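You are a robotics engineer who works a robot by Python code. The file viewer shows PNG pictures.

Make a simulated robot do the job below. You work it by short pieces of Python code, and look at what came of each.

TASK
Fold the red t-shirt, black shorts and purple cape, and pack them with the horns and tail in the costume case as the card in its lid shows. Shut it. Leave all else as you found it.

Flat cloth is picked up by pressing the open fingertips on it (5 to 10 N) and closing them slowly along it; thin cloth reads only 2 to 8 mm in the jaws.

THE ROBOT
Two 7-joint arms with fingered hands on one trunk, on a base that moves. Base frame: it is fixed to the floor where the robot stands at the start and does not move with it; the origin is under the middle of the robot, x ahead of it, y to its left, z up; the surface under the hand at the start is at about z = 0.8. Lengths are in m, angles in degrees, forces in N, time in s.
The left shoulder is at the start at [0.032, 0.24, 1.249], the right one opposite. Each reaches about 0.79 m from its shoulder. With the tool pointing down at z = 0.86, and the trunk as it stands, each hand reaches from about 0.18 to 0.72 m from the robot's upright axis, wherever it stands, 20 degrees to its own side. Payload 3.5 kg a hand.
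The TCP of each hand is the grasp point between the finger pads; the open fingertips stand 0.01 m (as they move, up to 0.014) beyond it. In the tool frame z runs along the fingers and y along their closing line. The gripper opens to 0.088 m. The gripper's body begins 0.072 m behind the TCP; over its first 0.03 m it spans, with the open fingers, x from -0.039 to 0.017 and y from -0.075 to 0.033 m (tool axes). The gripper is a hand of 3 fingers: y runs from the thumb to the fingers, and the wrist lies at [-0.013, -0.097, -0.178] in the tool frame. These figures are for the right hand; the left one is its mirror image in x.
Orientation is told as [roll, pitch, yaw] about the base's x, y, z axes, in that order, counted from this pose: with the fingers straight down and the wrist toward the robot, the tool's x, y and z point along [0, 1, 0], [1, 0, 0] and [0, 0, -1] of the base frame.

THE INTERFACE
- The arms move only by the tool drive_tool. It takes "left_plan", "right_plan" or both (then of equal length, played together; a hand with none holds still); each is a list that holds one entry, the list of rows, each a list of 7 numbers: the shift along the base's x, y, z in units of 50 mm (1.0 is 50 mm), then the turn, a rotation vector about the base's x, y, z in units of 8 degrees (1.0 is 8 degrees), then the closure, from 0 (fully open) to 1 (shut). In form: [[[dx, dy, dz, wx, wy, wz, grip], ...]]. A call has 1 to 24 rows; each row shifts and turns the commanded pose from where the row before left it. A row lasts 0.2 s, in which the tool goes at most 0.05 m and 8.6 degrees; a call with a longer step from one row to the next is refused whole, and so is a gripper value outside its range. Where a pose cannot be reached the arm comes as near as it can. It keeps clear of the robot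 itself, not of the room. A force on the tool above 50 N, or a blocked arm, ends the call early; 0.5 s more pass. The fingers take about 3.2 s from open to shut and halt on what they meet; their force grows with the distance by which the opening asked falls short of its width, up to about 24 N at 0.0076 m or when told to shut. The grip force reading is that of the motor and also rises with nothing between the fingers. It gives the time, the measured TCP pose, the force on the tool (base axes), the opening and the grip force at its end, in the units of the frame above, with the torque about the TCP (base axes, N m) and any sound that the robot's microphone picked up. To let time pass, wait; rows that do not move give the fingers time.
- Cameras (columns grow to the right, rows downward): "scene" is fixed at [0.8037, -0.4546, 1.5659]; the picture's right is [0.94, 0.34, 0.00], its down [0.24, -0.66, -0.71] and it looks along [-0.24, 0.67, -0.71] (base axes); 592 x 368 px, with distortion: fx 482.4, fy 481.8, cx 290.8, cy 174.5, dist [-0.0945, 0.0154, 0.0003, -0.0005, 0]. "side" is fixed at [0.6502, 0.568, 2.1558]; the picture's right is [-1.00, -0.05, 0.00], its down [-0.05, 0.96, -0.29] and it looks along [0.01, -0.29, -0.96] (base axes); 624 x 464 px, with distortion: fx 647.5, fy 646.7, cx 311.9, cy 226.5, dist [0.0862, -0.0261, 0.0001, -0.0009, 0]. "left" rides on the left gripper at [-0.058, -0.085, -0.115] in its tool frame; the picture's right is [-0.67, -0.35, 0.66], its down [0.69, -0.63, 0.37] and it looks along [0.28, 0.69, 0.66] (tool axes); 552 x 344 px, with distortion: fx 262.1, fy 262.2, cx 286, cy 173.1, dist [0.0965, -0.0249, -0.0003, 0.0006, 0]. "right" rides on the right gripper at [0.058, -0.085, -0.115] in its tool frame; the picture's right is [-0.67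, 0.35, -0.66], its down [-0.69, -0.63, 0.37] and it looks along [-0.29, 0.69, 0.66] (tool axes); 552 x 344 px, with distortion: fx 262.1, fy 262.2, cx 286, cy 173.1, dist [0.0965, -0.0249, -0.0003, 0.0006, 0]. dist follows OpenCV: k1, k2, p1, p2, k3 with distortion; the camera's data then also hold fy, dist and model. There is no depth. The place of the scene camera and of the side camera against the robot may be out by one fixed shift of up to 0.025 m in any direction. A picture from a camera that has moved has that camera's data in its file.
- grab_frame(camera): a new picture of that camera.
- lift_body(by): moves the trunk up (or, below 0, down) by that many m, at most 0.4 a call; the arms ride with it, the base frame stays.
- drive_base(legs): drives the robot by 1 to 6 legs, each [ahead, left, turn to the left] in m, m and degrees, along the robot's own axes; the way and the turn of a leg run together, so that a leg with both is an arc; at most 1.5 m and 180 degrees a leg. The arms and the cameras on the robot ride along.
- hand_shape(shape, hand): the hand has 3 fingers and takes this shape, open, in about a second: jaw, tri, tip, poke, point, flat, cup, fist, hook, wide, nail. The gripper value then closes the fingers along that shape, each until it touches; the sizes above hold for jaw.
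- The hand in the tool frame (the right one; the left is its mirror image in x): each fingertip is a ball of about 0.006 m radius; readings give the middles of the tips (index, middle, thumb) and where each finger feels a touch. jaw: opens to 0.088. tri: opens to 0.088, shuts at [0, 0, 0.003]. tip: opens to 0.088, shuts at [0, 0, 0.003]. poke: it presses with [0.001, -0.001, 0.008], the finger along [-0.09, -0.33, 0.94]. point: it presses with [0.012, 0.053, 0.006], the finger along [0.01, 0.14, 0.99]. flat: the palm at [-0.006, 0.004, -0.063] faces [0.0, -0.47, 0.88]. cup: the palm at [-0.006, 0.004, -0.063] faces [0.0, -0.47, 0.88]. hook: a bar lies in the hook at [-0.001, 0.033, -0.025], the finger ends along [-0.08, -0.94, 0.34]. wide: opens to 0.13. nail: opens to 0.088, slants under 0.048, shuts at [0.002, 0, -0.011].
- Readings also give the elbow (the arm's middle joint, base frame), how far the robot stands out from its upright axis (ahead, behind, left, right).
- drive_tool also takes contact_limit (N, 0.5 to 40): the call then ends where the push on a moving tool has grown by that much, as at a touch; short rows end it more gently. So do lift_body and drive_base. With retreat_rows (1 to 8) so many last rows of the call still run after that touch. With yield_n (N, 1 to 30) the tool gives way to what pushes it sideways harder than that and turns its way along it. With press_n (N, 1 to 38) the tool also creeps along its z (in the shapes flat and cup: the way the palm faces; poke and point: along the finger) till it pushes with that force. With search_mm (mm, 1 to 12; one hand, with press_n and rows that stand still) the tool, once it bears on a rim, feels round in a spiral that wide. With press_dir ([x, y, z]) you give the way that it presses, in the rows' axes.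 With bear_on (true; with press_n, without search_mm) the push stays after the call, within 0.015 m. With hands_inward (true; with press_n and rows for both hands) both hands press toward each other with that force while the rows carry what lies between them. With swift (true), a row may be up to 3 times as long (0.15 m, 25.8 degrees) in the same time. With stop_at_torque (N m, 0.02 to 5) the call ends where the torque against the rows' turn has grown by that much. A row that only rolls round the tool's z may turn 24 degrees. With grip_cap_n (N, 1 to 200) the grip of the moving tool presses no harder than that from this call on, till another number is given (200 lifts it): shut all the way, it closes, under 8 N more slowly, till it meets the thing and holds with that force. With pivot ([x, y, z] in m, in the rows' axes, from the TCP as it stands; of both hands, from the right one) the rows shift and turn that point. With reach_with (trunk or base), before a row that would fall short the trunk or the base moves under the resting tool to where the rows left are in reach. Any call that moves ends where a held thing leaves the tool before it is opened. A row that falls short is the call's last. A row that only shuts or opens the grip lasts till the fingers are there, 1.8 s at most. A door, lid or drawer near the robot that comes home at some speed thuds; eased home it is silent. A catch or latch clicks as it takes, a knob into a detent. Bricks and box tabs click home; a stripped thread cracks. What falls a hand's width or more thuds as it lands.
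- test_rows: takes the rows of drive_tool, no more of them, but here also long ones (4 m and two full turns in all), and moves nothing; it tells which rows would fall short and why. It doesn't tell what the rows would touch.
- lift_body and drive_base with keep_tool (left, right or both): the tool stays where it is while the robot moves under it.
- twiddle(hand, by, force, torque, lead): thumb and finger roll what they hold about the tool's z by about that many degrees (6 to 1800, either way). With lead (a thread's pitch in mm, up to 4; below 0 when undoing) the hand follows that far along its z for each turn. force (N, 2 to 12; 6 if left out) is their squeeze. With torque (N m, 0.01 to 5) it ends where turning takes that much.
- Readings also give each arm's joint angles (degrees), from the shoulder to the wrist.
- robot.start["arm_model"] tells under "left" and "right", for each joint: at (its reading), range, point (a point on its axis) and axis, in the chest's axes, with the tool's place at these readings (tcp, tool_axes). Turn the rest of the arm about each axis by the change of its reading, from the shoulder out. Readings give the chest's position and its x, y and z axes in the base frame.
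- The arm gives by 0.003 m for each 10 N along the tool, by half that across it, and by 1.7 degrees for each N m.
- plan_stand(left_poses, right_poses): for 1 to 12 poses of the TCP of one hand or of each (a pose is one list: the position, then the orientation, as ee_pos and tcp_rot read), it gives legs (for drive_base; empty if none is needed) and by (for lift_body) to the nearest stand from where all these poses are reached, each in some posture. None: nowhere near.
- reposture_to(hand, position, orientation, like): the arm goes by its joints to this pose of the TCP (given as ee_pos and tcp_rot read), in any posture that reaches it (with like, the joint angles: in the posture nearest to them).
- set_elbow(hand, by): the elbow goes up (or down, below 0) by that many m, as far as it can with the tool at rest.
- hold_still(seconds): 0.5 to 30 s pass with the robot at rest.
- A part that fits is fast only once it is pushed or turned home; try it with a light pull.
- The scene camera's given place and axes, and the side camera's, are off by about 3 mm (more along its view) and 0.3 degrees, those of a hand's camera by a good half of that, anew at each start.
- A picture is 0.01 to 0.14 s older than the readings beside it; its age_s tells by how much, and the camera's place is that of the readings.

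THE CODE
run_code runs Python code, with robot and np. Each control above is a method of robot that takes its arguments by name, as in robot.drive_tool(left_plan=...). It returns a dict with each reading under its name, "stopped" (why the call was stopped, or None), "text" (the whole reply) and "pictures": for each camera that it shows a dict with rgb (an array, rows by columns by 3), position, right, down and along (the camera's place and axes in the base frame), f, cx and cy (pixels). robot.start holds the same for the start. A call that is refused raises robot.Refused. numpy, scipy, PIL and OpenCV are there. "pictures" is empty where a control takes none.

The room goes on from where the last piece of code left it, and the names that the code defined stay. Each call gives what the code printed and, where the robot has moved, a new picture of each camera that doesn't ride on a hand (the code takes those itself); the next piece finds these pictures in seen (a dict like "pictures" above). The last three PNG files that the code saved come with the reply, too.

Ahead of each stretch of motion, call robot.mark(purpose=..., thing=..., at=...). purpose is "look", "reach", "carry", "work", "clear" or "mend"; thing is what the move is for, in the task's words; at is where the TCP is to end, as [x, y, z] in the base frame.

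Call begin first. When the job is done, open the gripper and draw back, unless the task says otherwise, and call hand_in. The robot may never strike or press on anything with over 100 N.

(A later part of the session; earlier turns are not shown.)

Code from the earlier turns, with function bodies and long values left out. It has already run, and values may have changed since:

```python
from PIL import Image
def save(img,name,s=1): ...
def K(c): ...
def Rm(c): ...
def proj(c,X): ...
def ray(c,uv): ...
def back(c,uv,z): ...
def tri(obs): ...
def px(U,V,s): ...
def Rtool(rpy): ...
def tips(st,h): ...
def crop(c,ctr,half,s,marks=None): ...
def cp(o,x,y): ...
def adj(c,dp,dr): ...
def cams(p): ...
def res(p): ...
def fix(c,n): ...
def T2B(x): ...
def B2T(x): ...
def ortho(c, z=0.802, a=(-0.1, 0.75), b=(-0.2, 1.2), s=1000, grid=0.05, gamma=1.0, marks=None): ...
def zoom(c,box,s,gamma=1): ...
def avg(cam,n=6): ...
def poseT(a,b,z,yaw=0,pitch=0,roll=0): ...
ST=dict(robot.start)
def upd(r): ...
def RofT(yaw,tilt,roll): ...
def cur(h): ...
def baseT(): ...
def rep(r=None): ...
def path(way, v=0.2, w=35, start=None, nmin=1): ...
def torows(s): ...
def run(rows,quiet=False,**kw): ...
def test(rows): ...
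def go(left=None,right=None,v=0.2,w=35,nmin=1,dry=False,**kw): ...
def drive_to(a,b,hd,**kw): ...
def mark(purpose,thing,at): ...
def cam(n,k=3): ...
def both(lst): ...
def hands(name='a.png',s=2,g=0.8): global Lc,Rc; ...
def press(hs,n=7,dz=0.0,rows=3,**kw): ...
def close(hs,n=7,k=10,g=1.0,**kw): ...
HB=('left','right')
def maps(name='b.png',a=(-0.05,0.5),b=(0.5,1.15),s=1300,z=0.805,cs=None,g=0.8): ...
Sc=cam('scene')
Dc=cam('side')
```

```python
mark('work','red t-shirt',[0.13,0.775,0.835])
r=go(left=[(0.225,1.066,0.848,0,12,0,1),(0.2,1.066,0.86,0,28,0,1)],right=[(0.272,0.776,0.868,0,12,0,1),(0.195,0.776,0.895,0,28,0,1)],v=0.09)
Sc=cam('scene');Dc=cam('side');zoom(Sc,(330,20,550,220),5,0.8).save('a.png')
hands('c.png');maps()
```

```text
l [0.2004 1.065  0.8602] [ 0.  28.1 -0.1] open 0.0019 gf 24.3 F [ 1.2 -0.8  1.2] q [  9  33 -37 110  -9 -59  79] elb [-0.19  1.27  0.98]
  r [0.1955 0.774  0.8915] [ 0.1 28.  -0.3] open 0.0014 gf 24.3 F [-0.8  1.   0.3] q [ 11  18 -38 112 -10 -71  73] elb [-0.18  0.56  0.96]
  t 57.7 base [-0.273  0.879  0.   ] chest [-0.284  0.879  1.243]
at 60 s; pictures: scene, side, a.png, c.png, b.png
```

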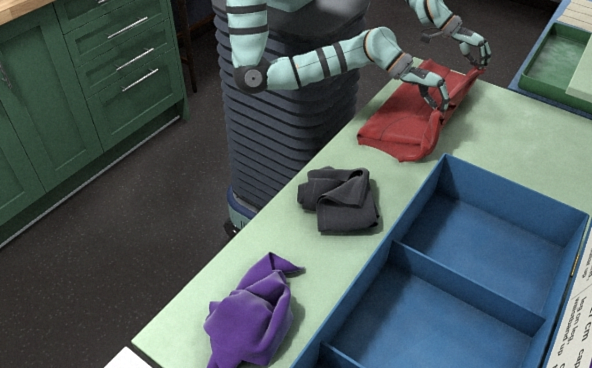

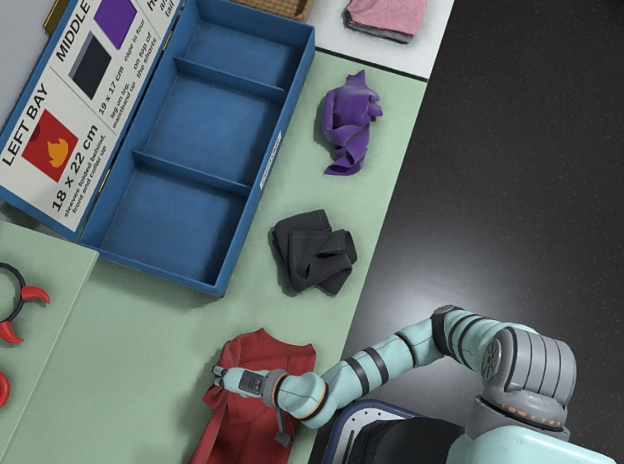

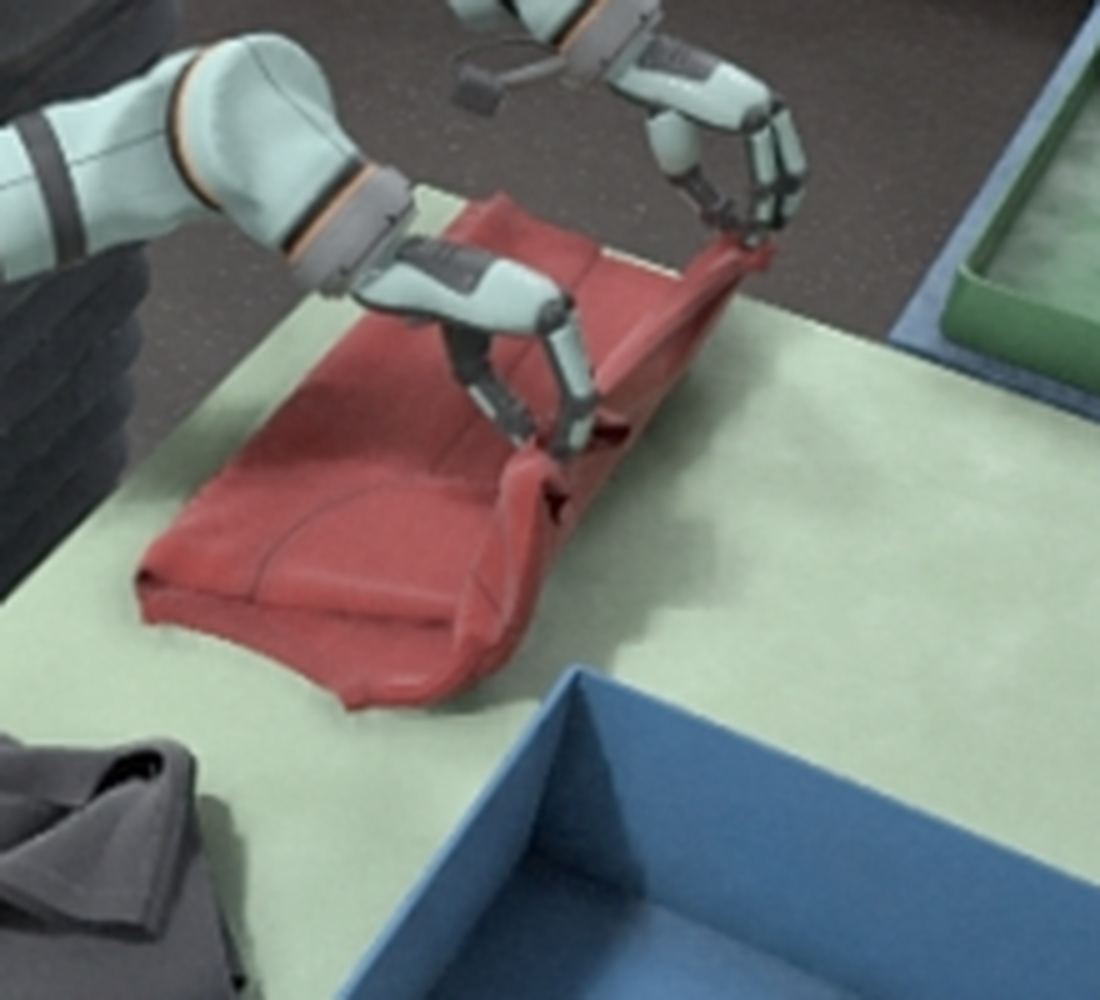

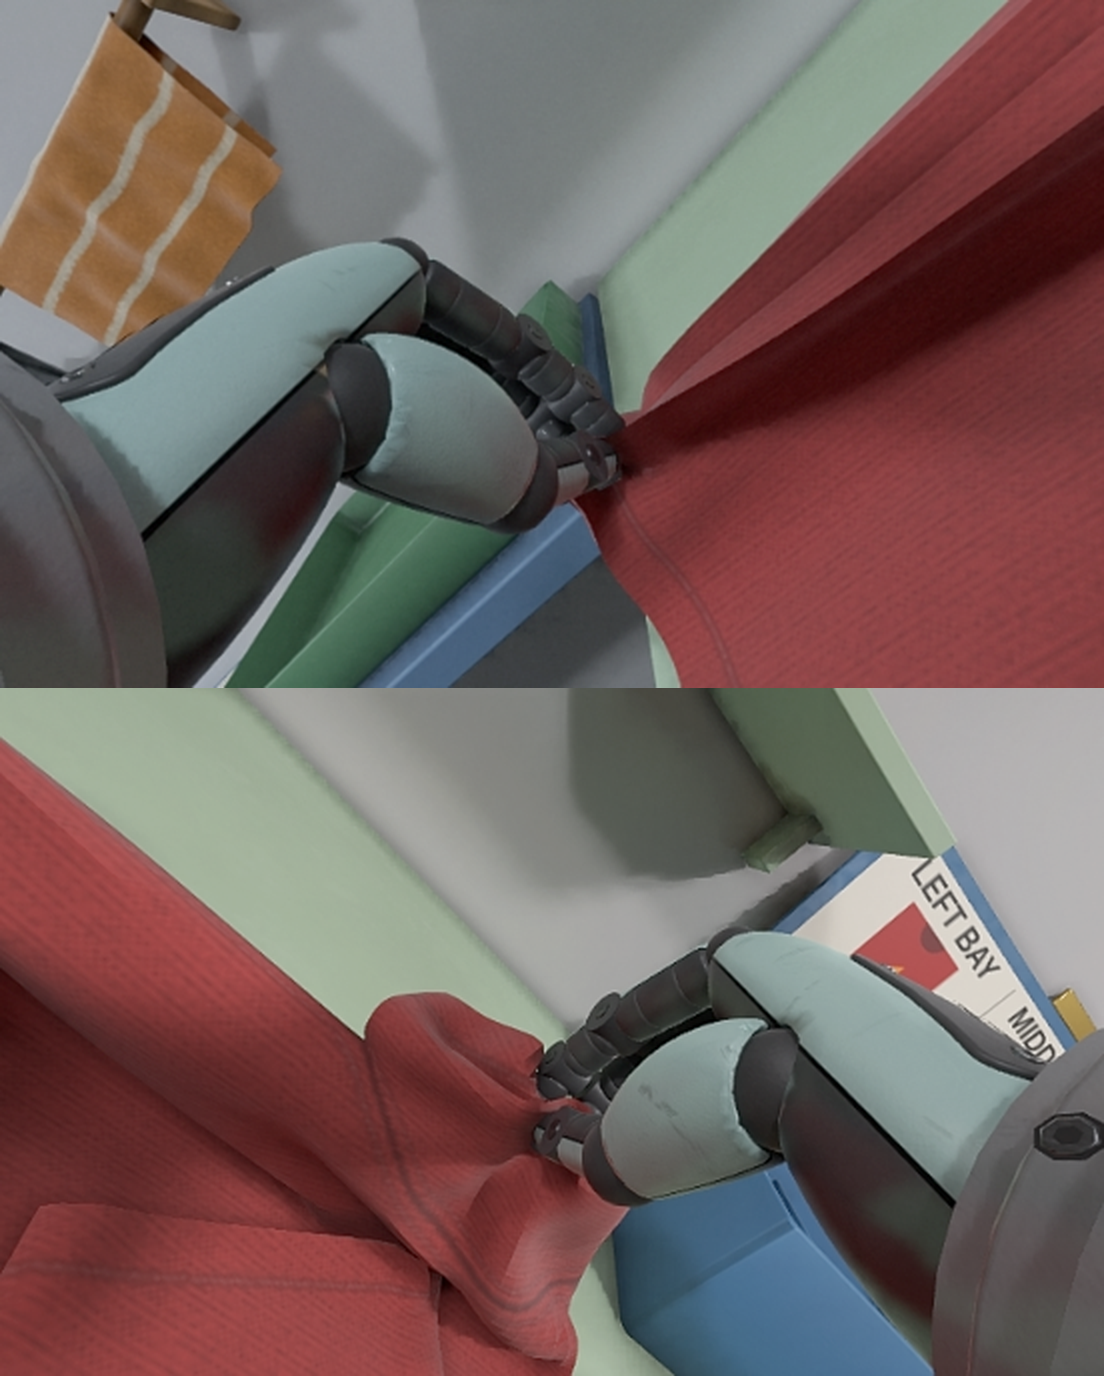

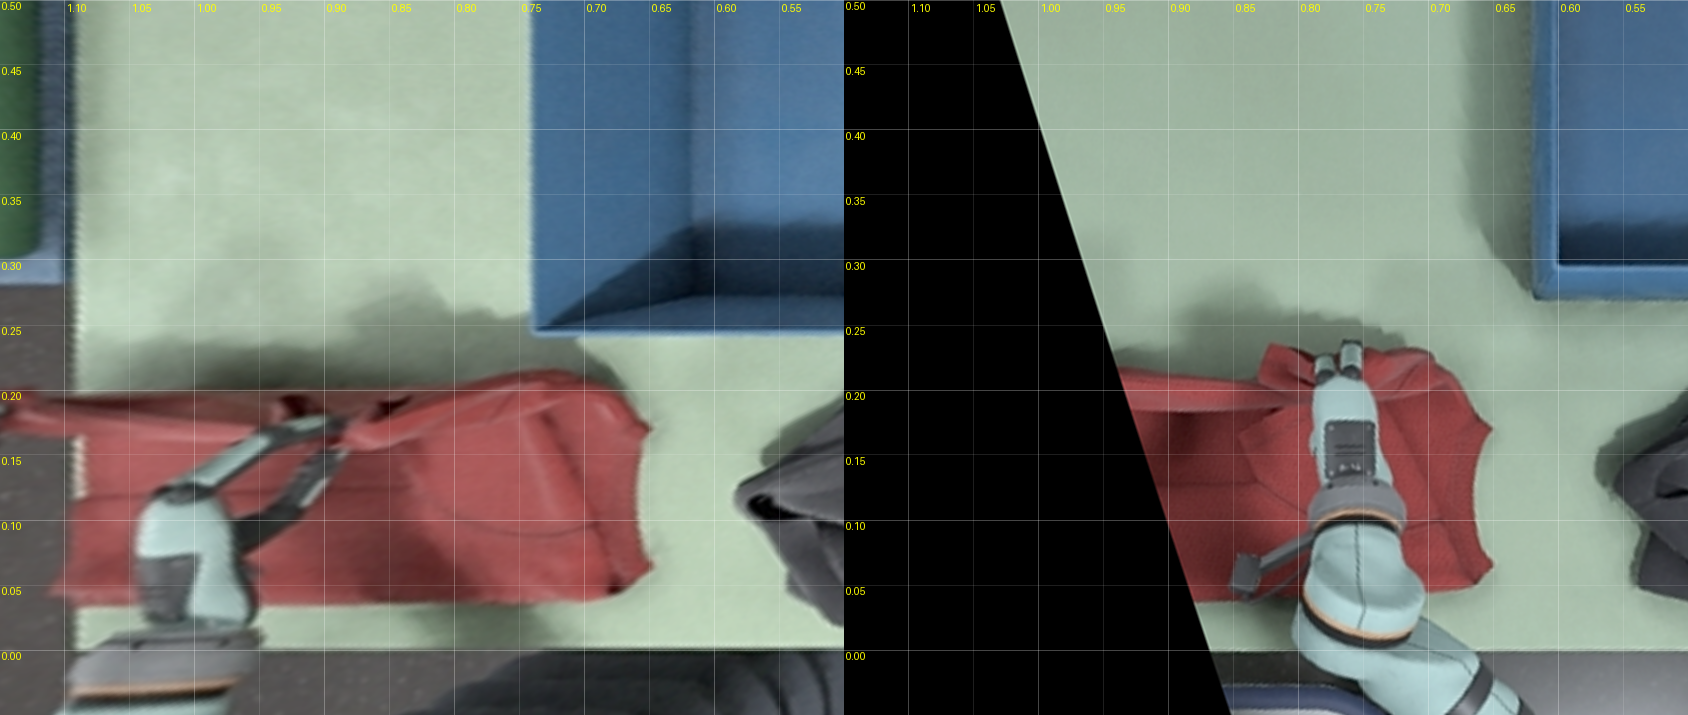

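```python
r=go(left=[(0.18,1.066,0.848,0,35,0,1),(0.166,1.066,0.829,0,40,0,1)],right=[(0.148,0.776,0.876,0,35,0,1),(0.115,0.776,0.838,0,40,0,1)],v=0.07)
Sc=cam('scene');Dc=cam('side');zoom(Sc,(330,20,550,220),5,0.8).save('a.png')
hands('c.png');maps()
```

```text
l [0.1658 1.0655 0.8292] [-0.3 39.8  0.3] open 0.0011 gf 24.1 F [-0.6  0.8  0.9] q [ -1  29 -38 104 -46 -46  98] elb [-0.24  1.25  0.97]
  r [0.1141 0.7761 0.8377] [-0.2 39.8  0.1] open 0.0011 gf 24.1 F [-0.2  0.4  1.1] q [ -4  21 -48 108 -51 -58  97] elb [-0.26  0.55  0.95]
  t 62.4 base [-0.273  0.879  0.   ] chest [-0.285  0.879  1.243]
at 63 s; pictures: scene, side, a.png, c.png, b.png
```

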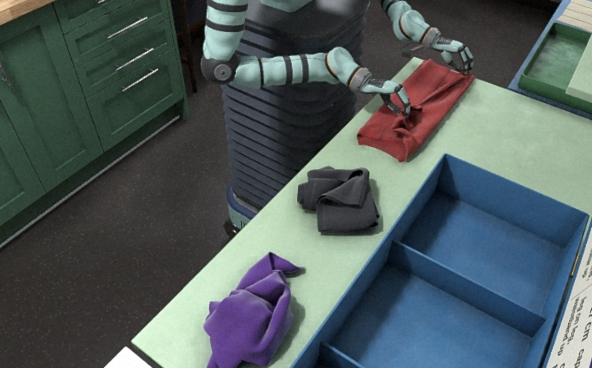

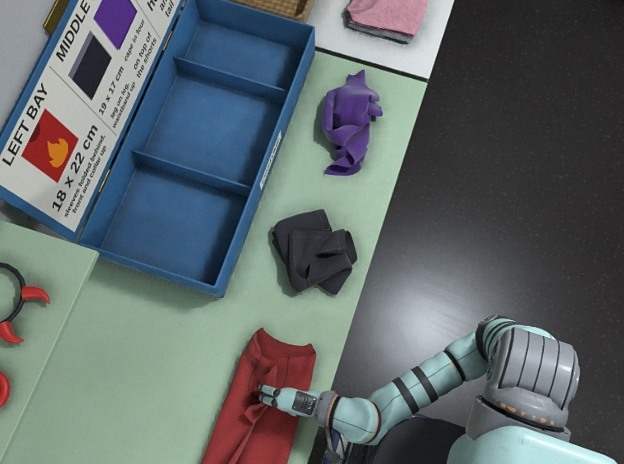

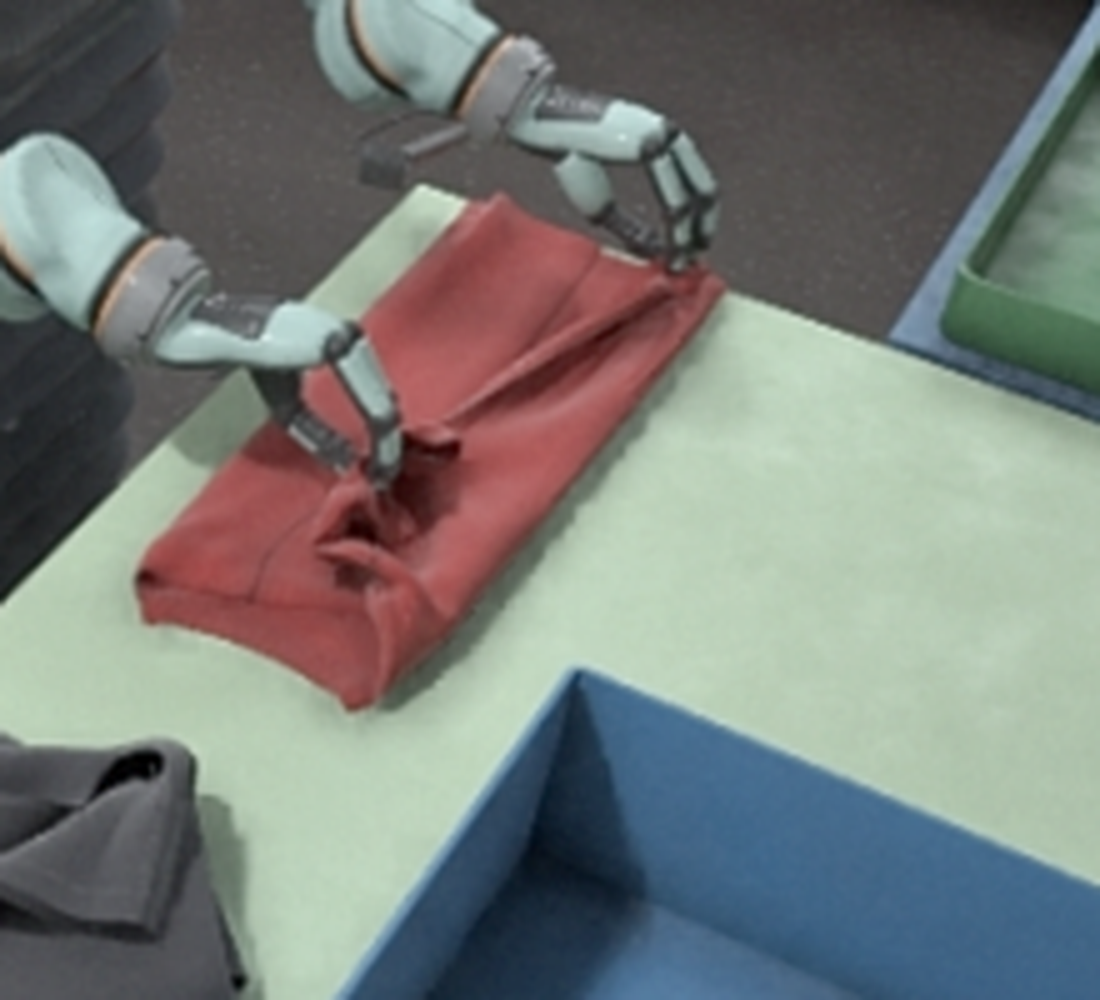

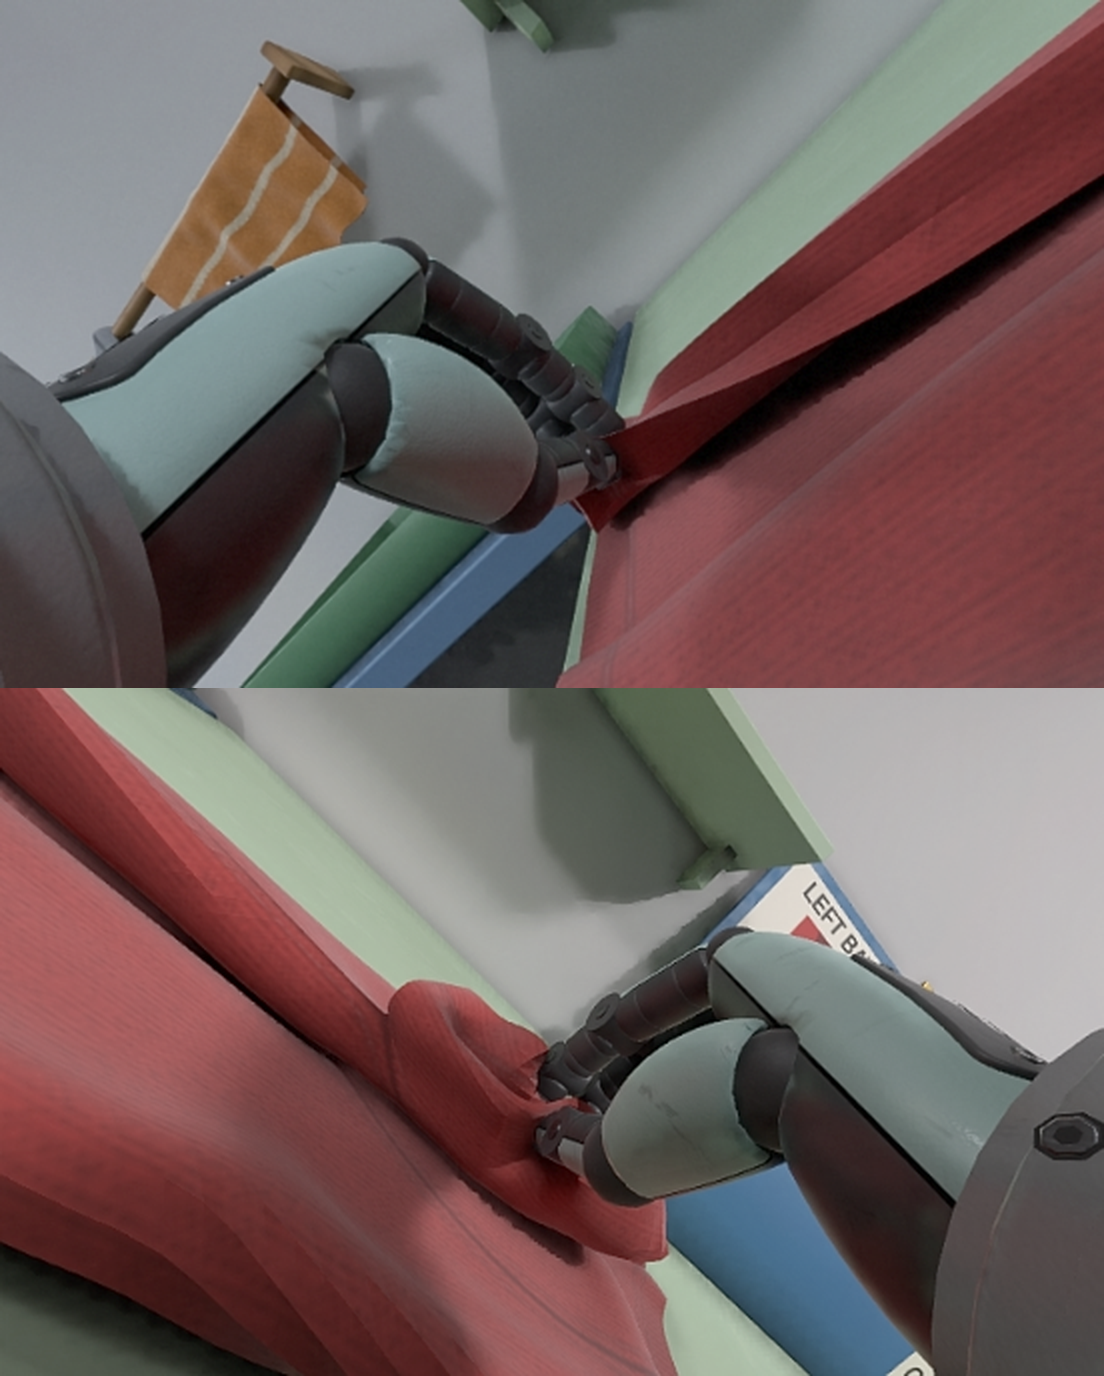

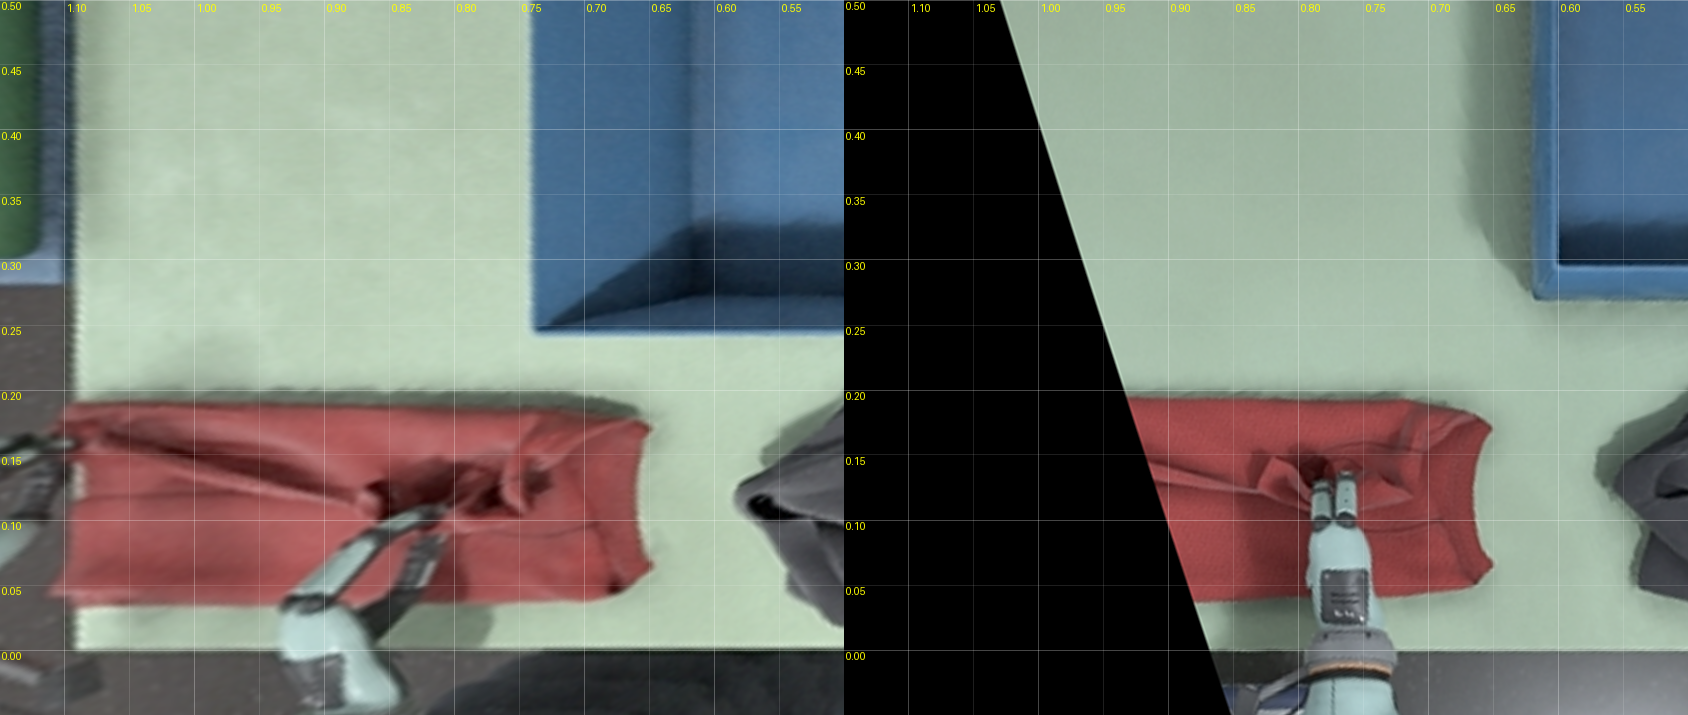

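```python
r=go(left=[(0.192,1.066,0.832,0,40,0,1)],right=[(0.158,0.776,0.843,0,40,0,1)],v=0.05)
Sc=cam('scene');Dc=cam('side');zoom(Sc,(330,20,550,220),5,0.8).save('a.png')
maps()
```

```text
l [0.192  1.0665 0.832 ] [ 0.1 40.  -0.2] open 0.0011 gf 23.7 F [-0.8  1.   1.3] q [  3  28 -37 101 -44 -45  97] elb [-0.22  1.25  0.97]
  r [0.1587 0.7754 0.8437] [-0.2 39.8  0. ] open 0.0011 gf 24.3 F [-1.4  0.9  0.4] q [  2  20 -45 104 -45 -57  95] elb [-0.23  0.56  0.95]
  t 64.7 base [-0.273  0.879  0.   ] chest [-0.285  0.879  1.243]
at 66 s; pictures: scene, side, a.png, b.png
```

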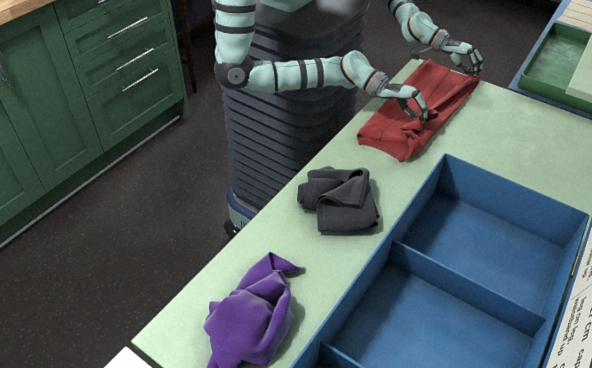

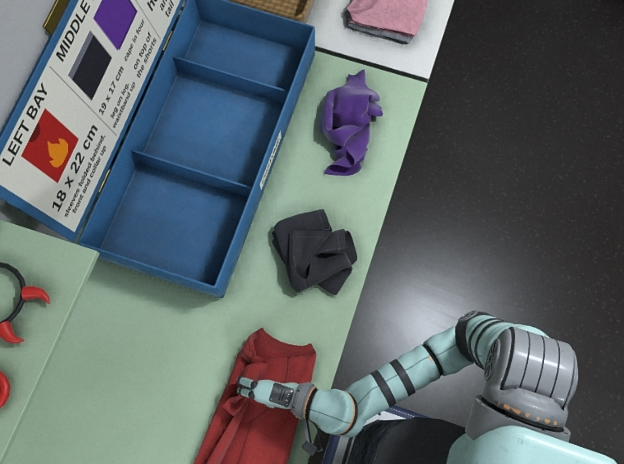

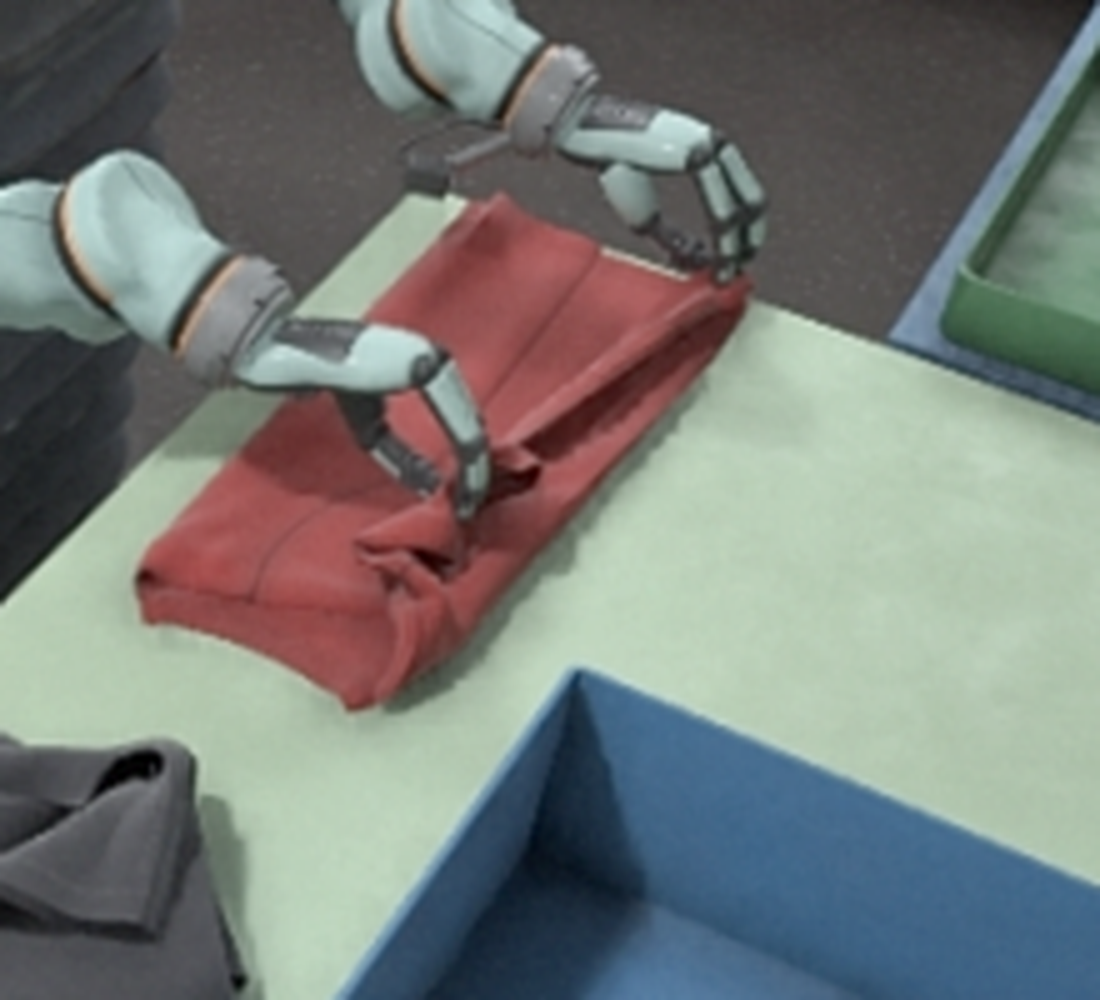

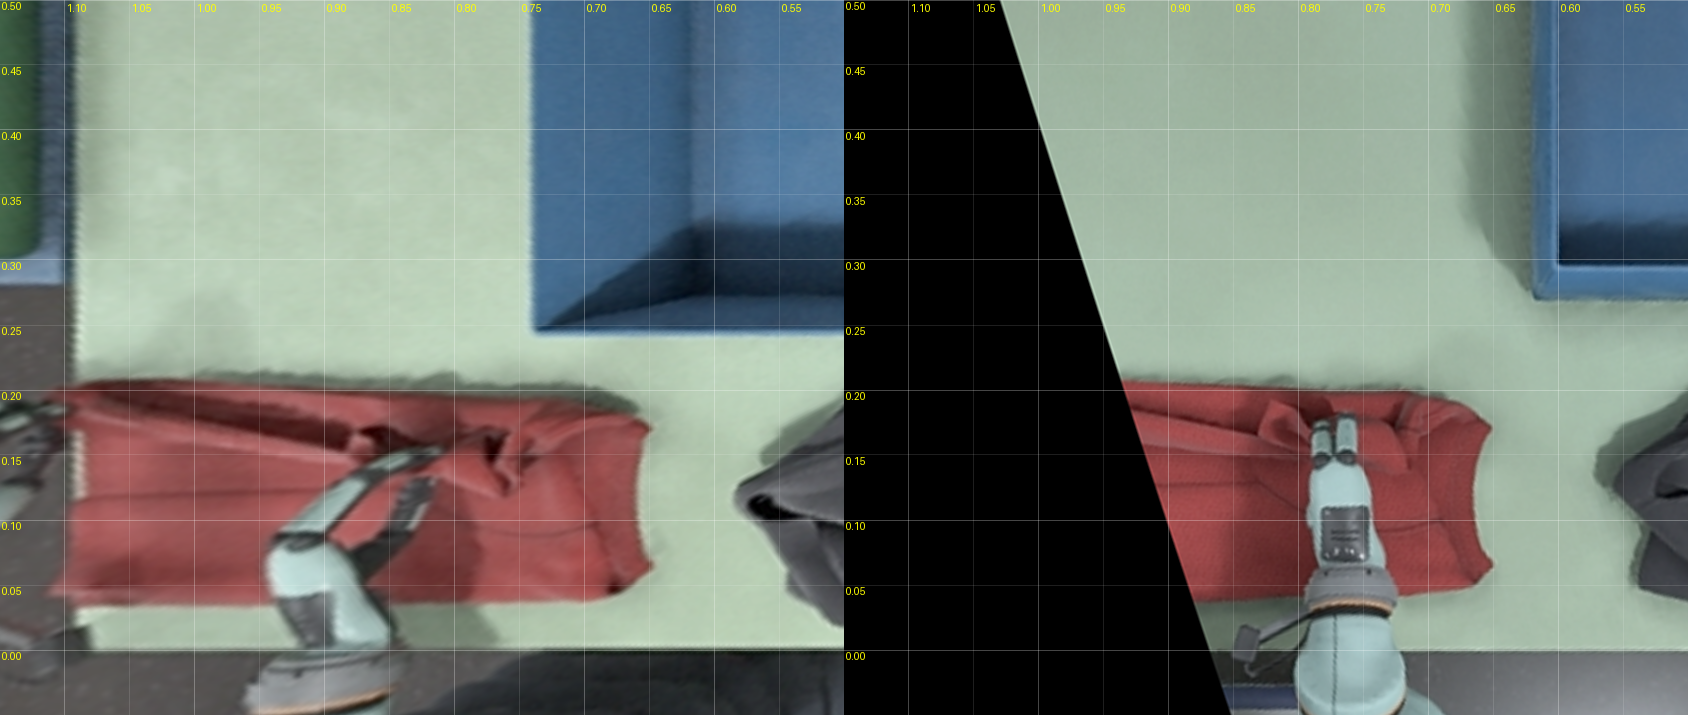

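```python
mark('clear','red t-shirt',[0.09,0.776,0.86])
r=go(left=[(0.182,1.066,0.832,0,40,0,.65)],right=[(0.148,0.776,0.84,0,40,0,.65)],v=0.05,nmin=5,quiet=True)
r=go(left=[(0.145,1.066,0.83,0,30,0,.62)],right=[(0.09,0.776,0.836,0,30,0,.62)],v=0.06)
Sc=cam('scene');Dc=cam('side');zoom(Sc,(330,20,550,220),5,0.8).save('a.png')
maps();hands('c.png')
```

```text
l [0.1442 1.0656 0.8304] [ 0.1 30.3  0.1] open 0.0311 gf 0.1 F [0.1 0.1 0.2] q [ -1  32 -39 112 -25 -54  86] elb [-0.24  1.27  0.98]
  r [0.0897 0.7761 0.8356] [ 0.1 29.9  0.2] open 0.0321 gf 0.0 F [-0.5  0.6  0.2] q [ -6  21 -47 115 -33 -64  85] elb [-0.27  0.55  0.95]
  t 68.9 base [-0.273  0.879  0.   ] chest [-0.285  0.879  1.243]
at 69 s; pictures: scene, side, a.png, b.png, c.png
```

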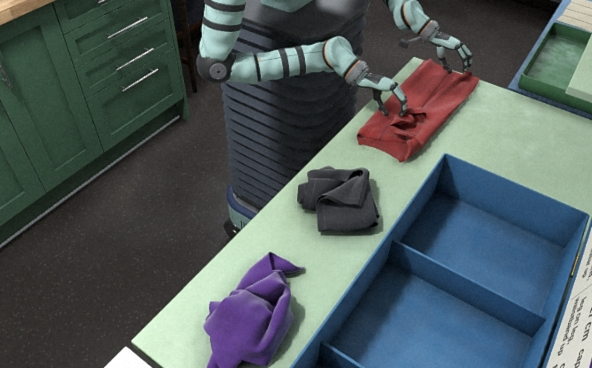

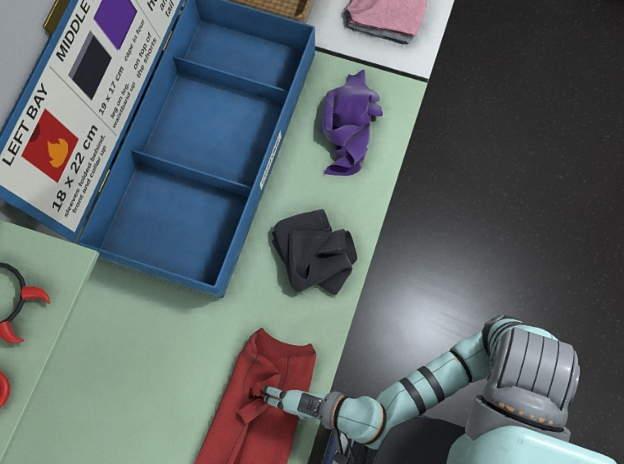

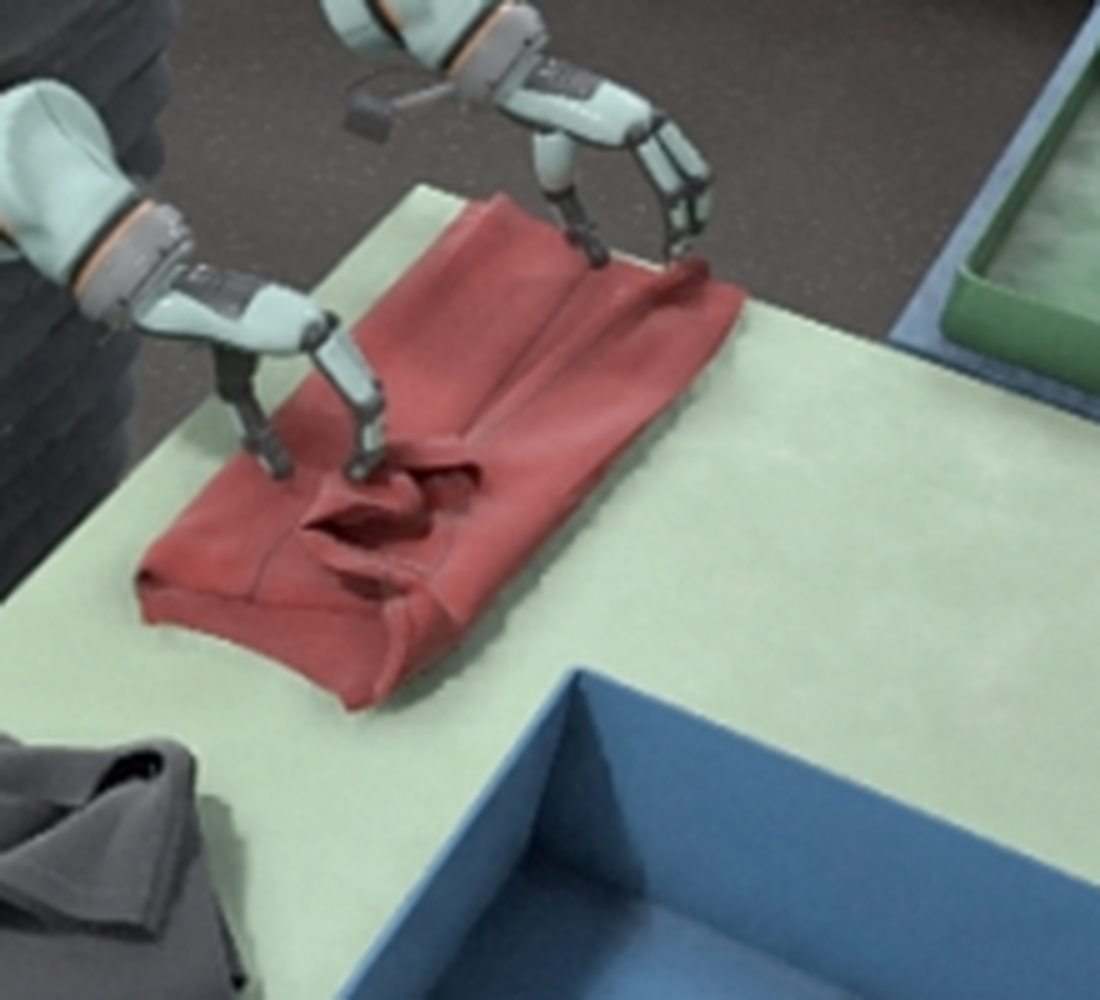

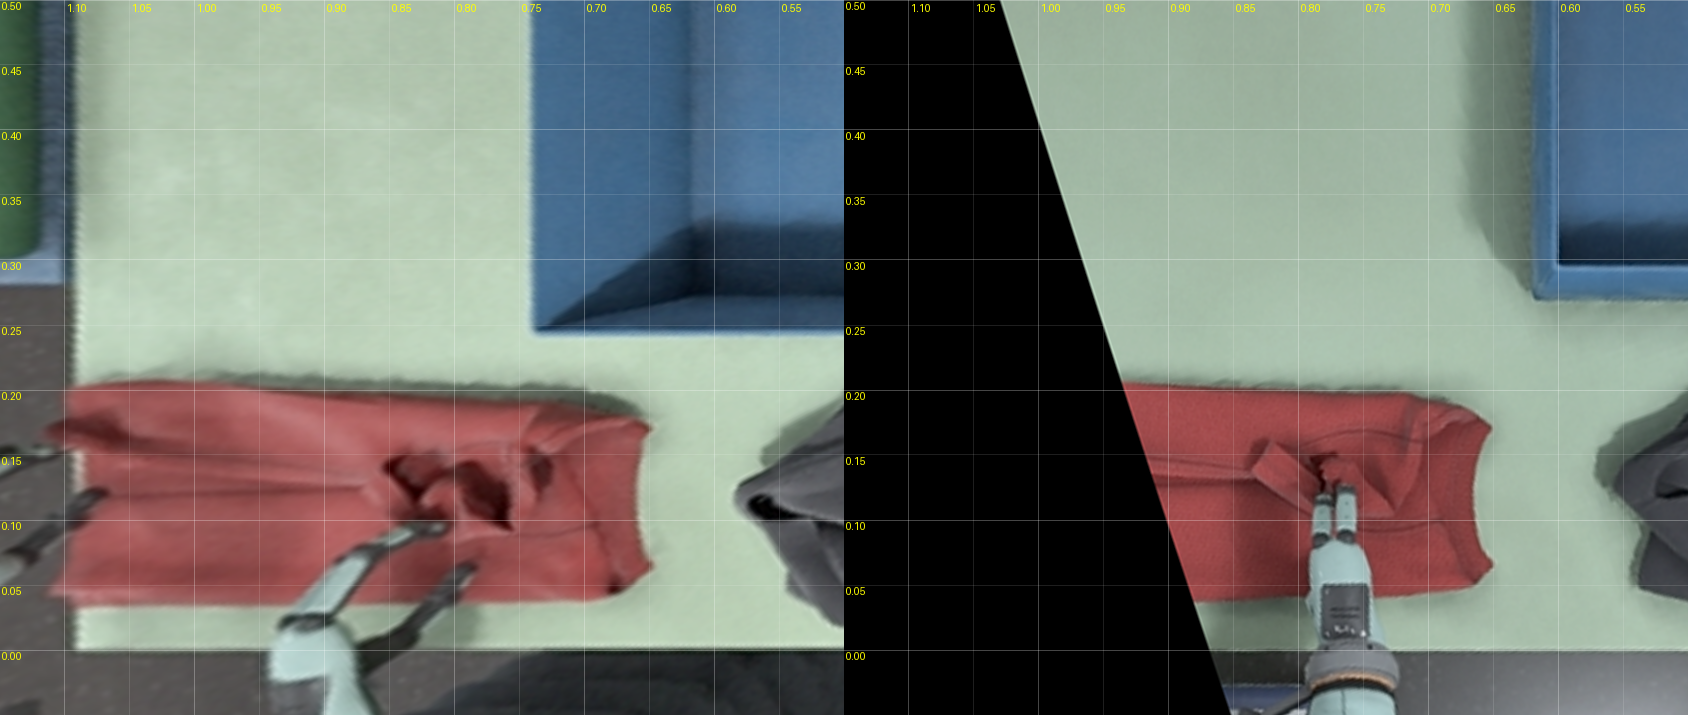

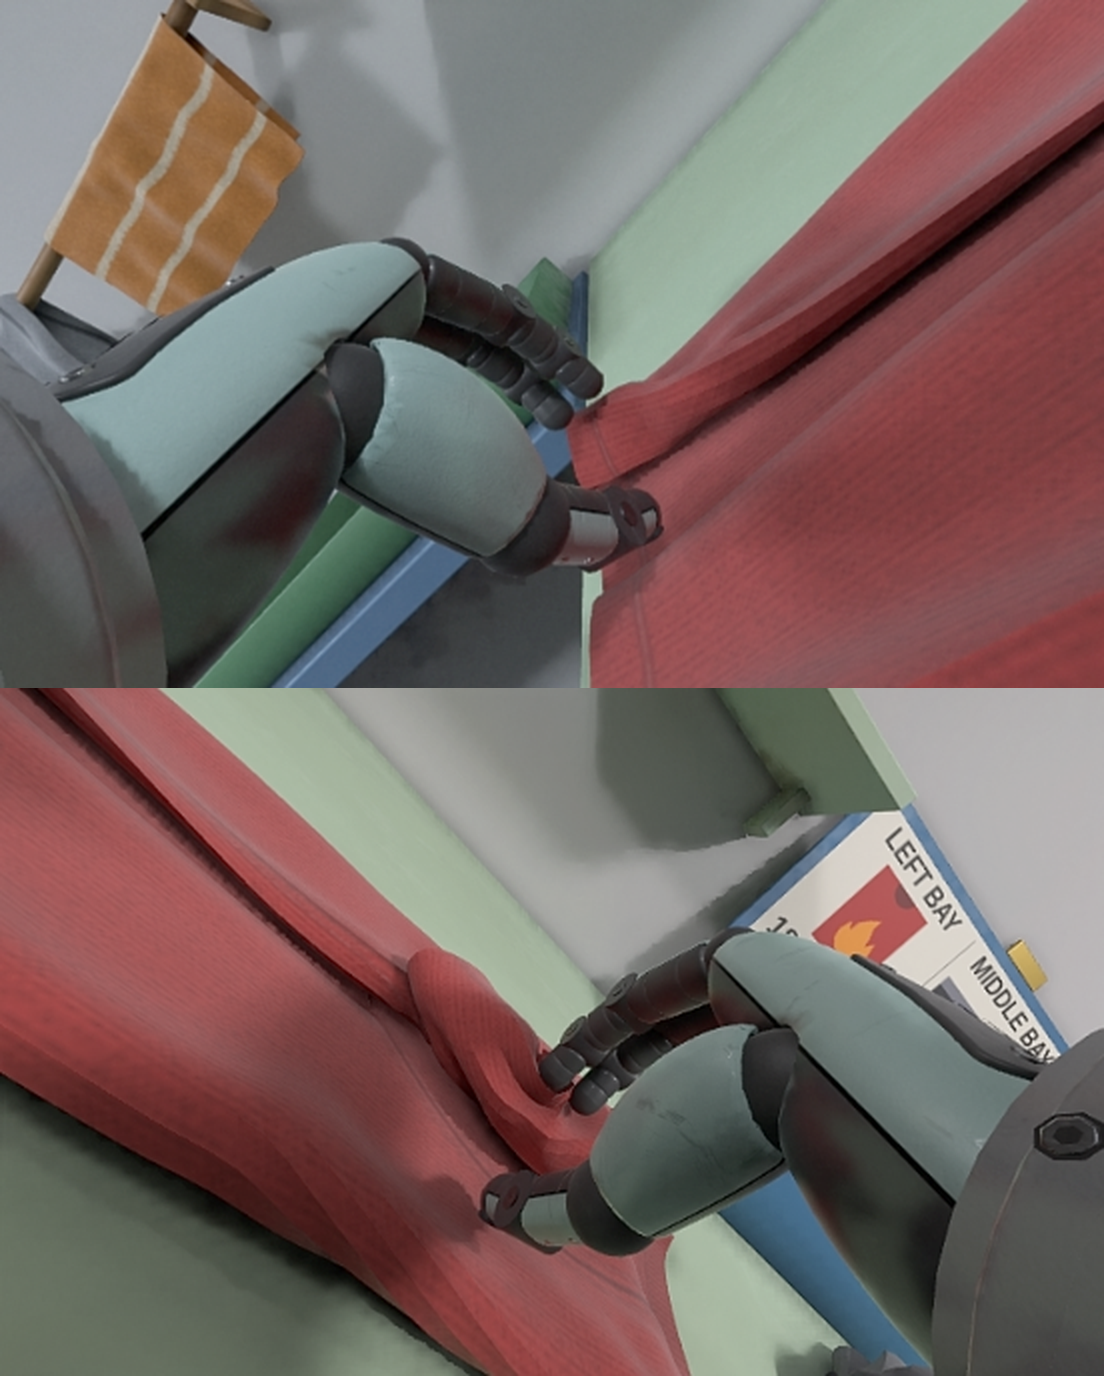

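```python
W=Image.new('RGB',(1800,900))
W.paste(zoom(Sc,(375,90,450,165),12,0.7),(0,0));W.paste(zoom(Dc,(215,355,305,445),10,0.7),(900,0));W.save('a.png')
def fromO(c,a,b,z=0.805): return proj(c,T2B([a,b,z]))[0]
for s,d in (((303,527),(0.108,0.726)),((478,464),(0.163,0.822)),((410,478),(0.148,0.775))):
    X,e=tri([(Sc,[330+s[0]/5-.4,20+s[1]/5-.4]),(Dc,fromO(Dc,*d))]);print(B2T(X),e)
```

```text
[0.1048 0.7268 0.8304] [array([0.6, 0.1]), array([ 0.7, -0.1])]
[0.1563 0.8201 0.8334] [array([1.5, 0.1]), array([ 2. , -0.1])]
[0.1395 0.774  0.8459] [array([1.9, 0.2]), array([ 2.4, -0.1])]
at 69 s; pictures: a.png
```

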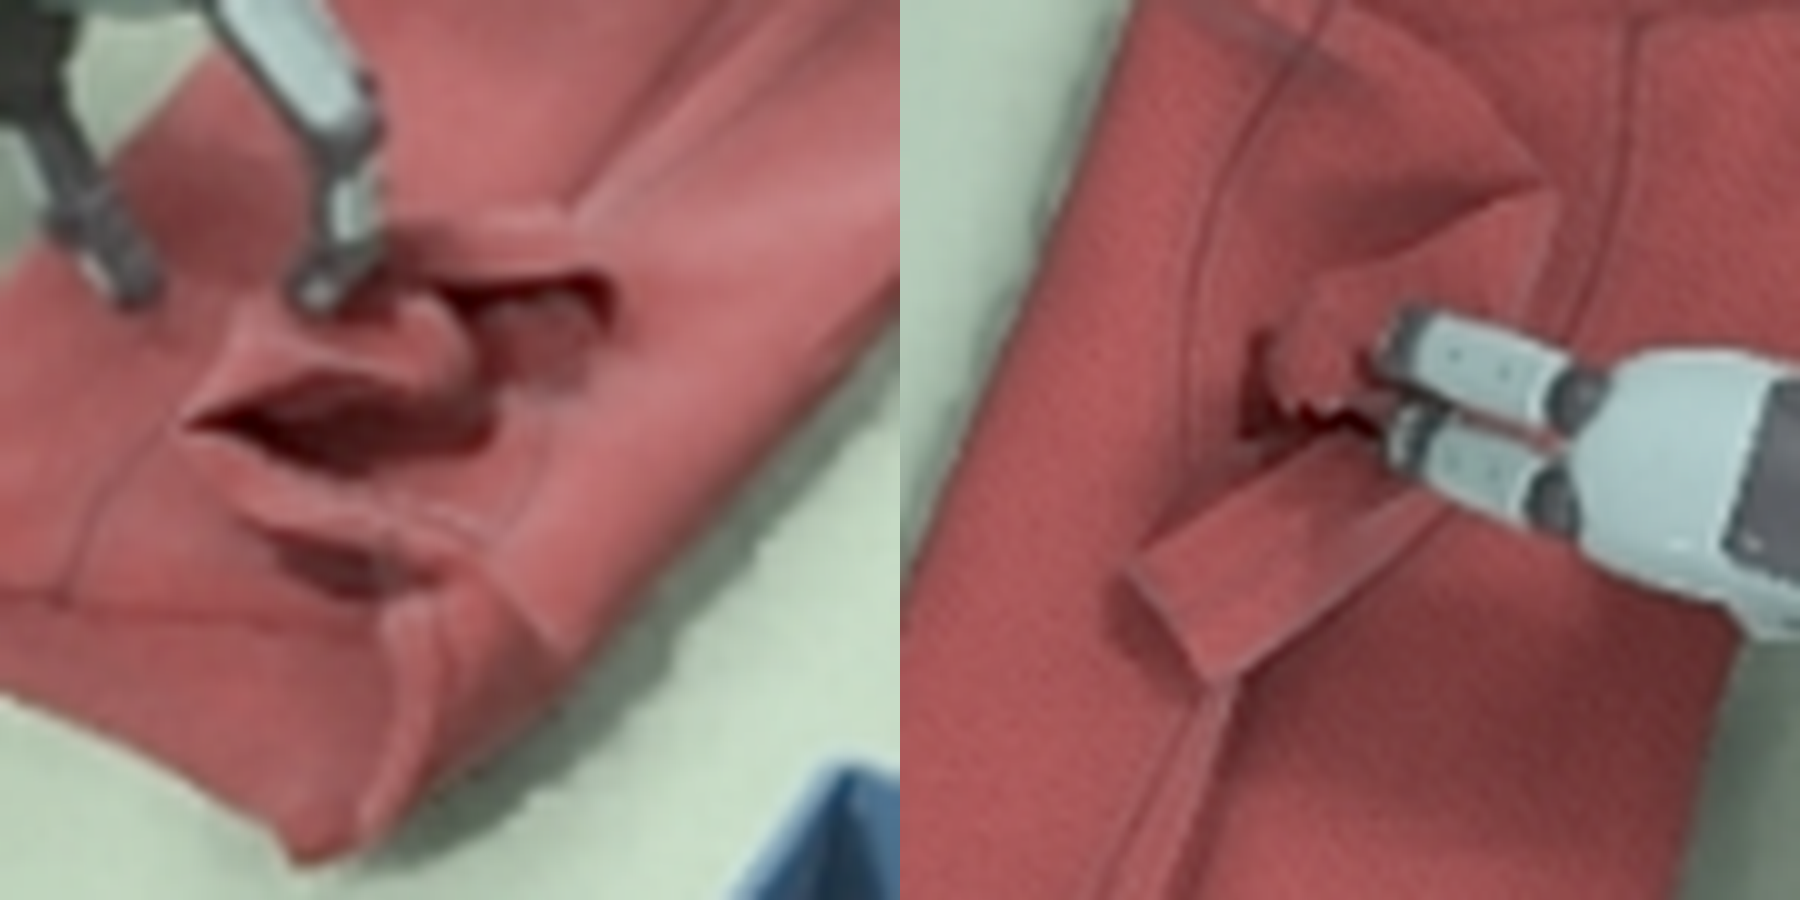

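```python
mark('mend','red t-shirt',[0.01,0.785,0.836])
way=[(0.09,0.78,0.865,0,15,0,.4),(0.122,0.786,0.872,0,-10,0,.1),(0.13,0.786,0.842,0,-15,0,0),(0.075,0.786,0.840,0,-15,0,0),(0.012,0.786,0.836,0,-15,0,0)]
if go(right=way,dry=True):
    r=go(right=way[:3],v=0.08,w=30,quiet=True)
    r=go(right=way[3:],v=0.06)
Sc=cam('scene');Dc=cam('side');zoom(Sc,(330,20,550,220),5,0.8).save('a.png')
maps();hands('c.png')
```

```text
TEST n=11 k=1 ['every row is in reach']
  l [0.1449 1.0658 0.8304] [ 0.1 30.3  0.1] open 0.0311 gf 0.0 F [-0.7  1.1  1.2] q [ -1  32 -39 112 -25 -54  86] elb [-0.24  1.26  0.98]
  r [0.0114 0.7858 0.8364] [ -0.1 -15.    0. ] open 0.0867 gf 0.0 F [ 0.5  2.1 -0.7] q [   1   15  -40  125   37 -121   83] elb [-0.23  0.58  0.95]
  t 74.4 base [-0.273  0.879  0.   ] chest [-0.285  0.879  1.243]
at 75 s; pictures: scene, side, a.png, b.png, c.png
```

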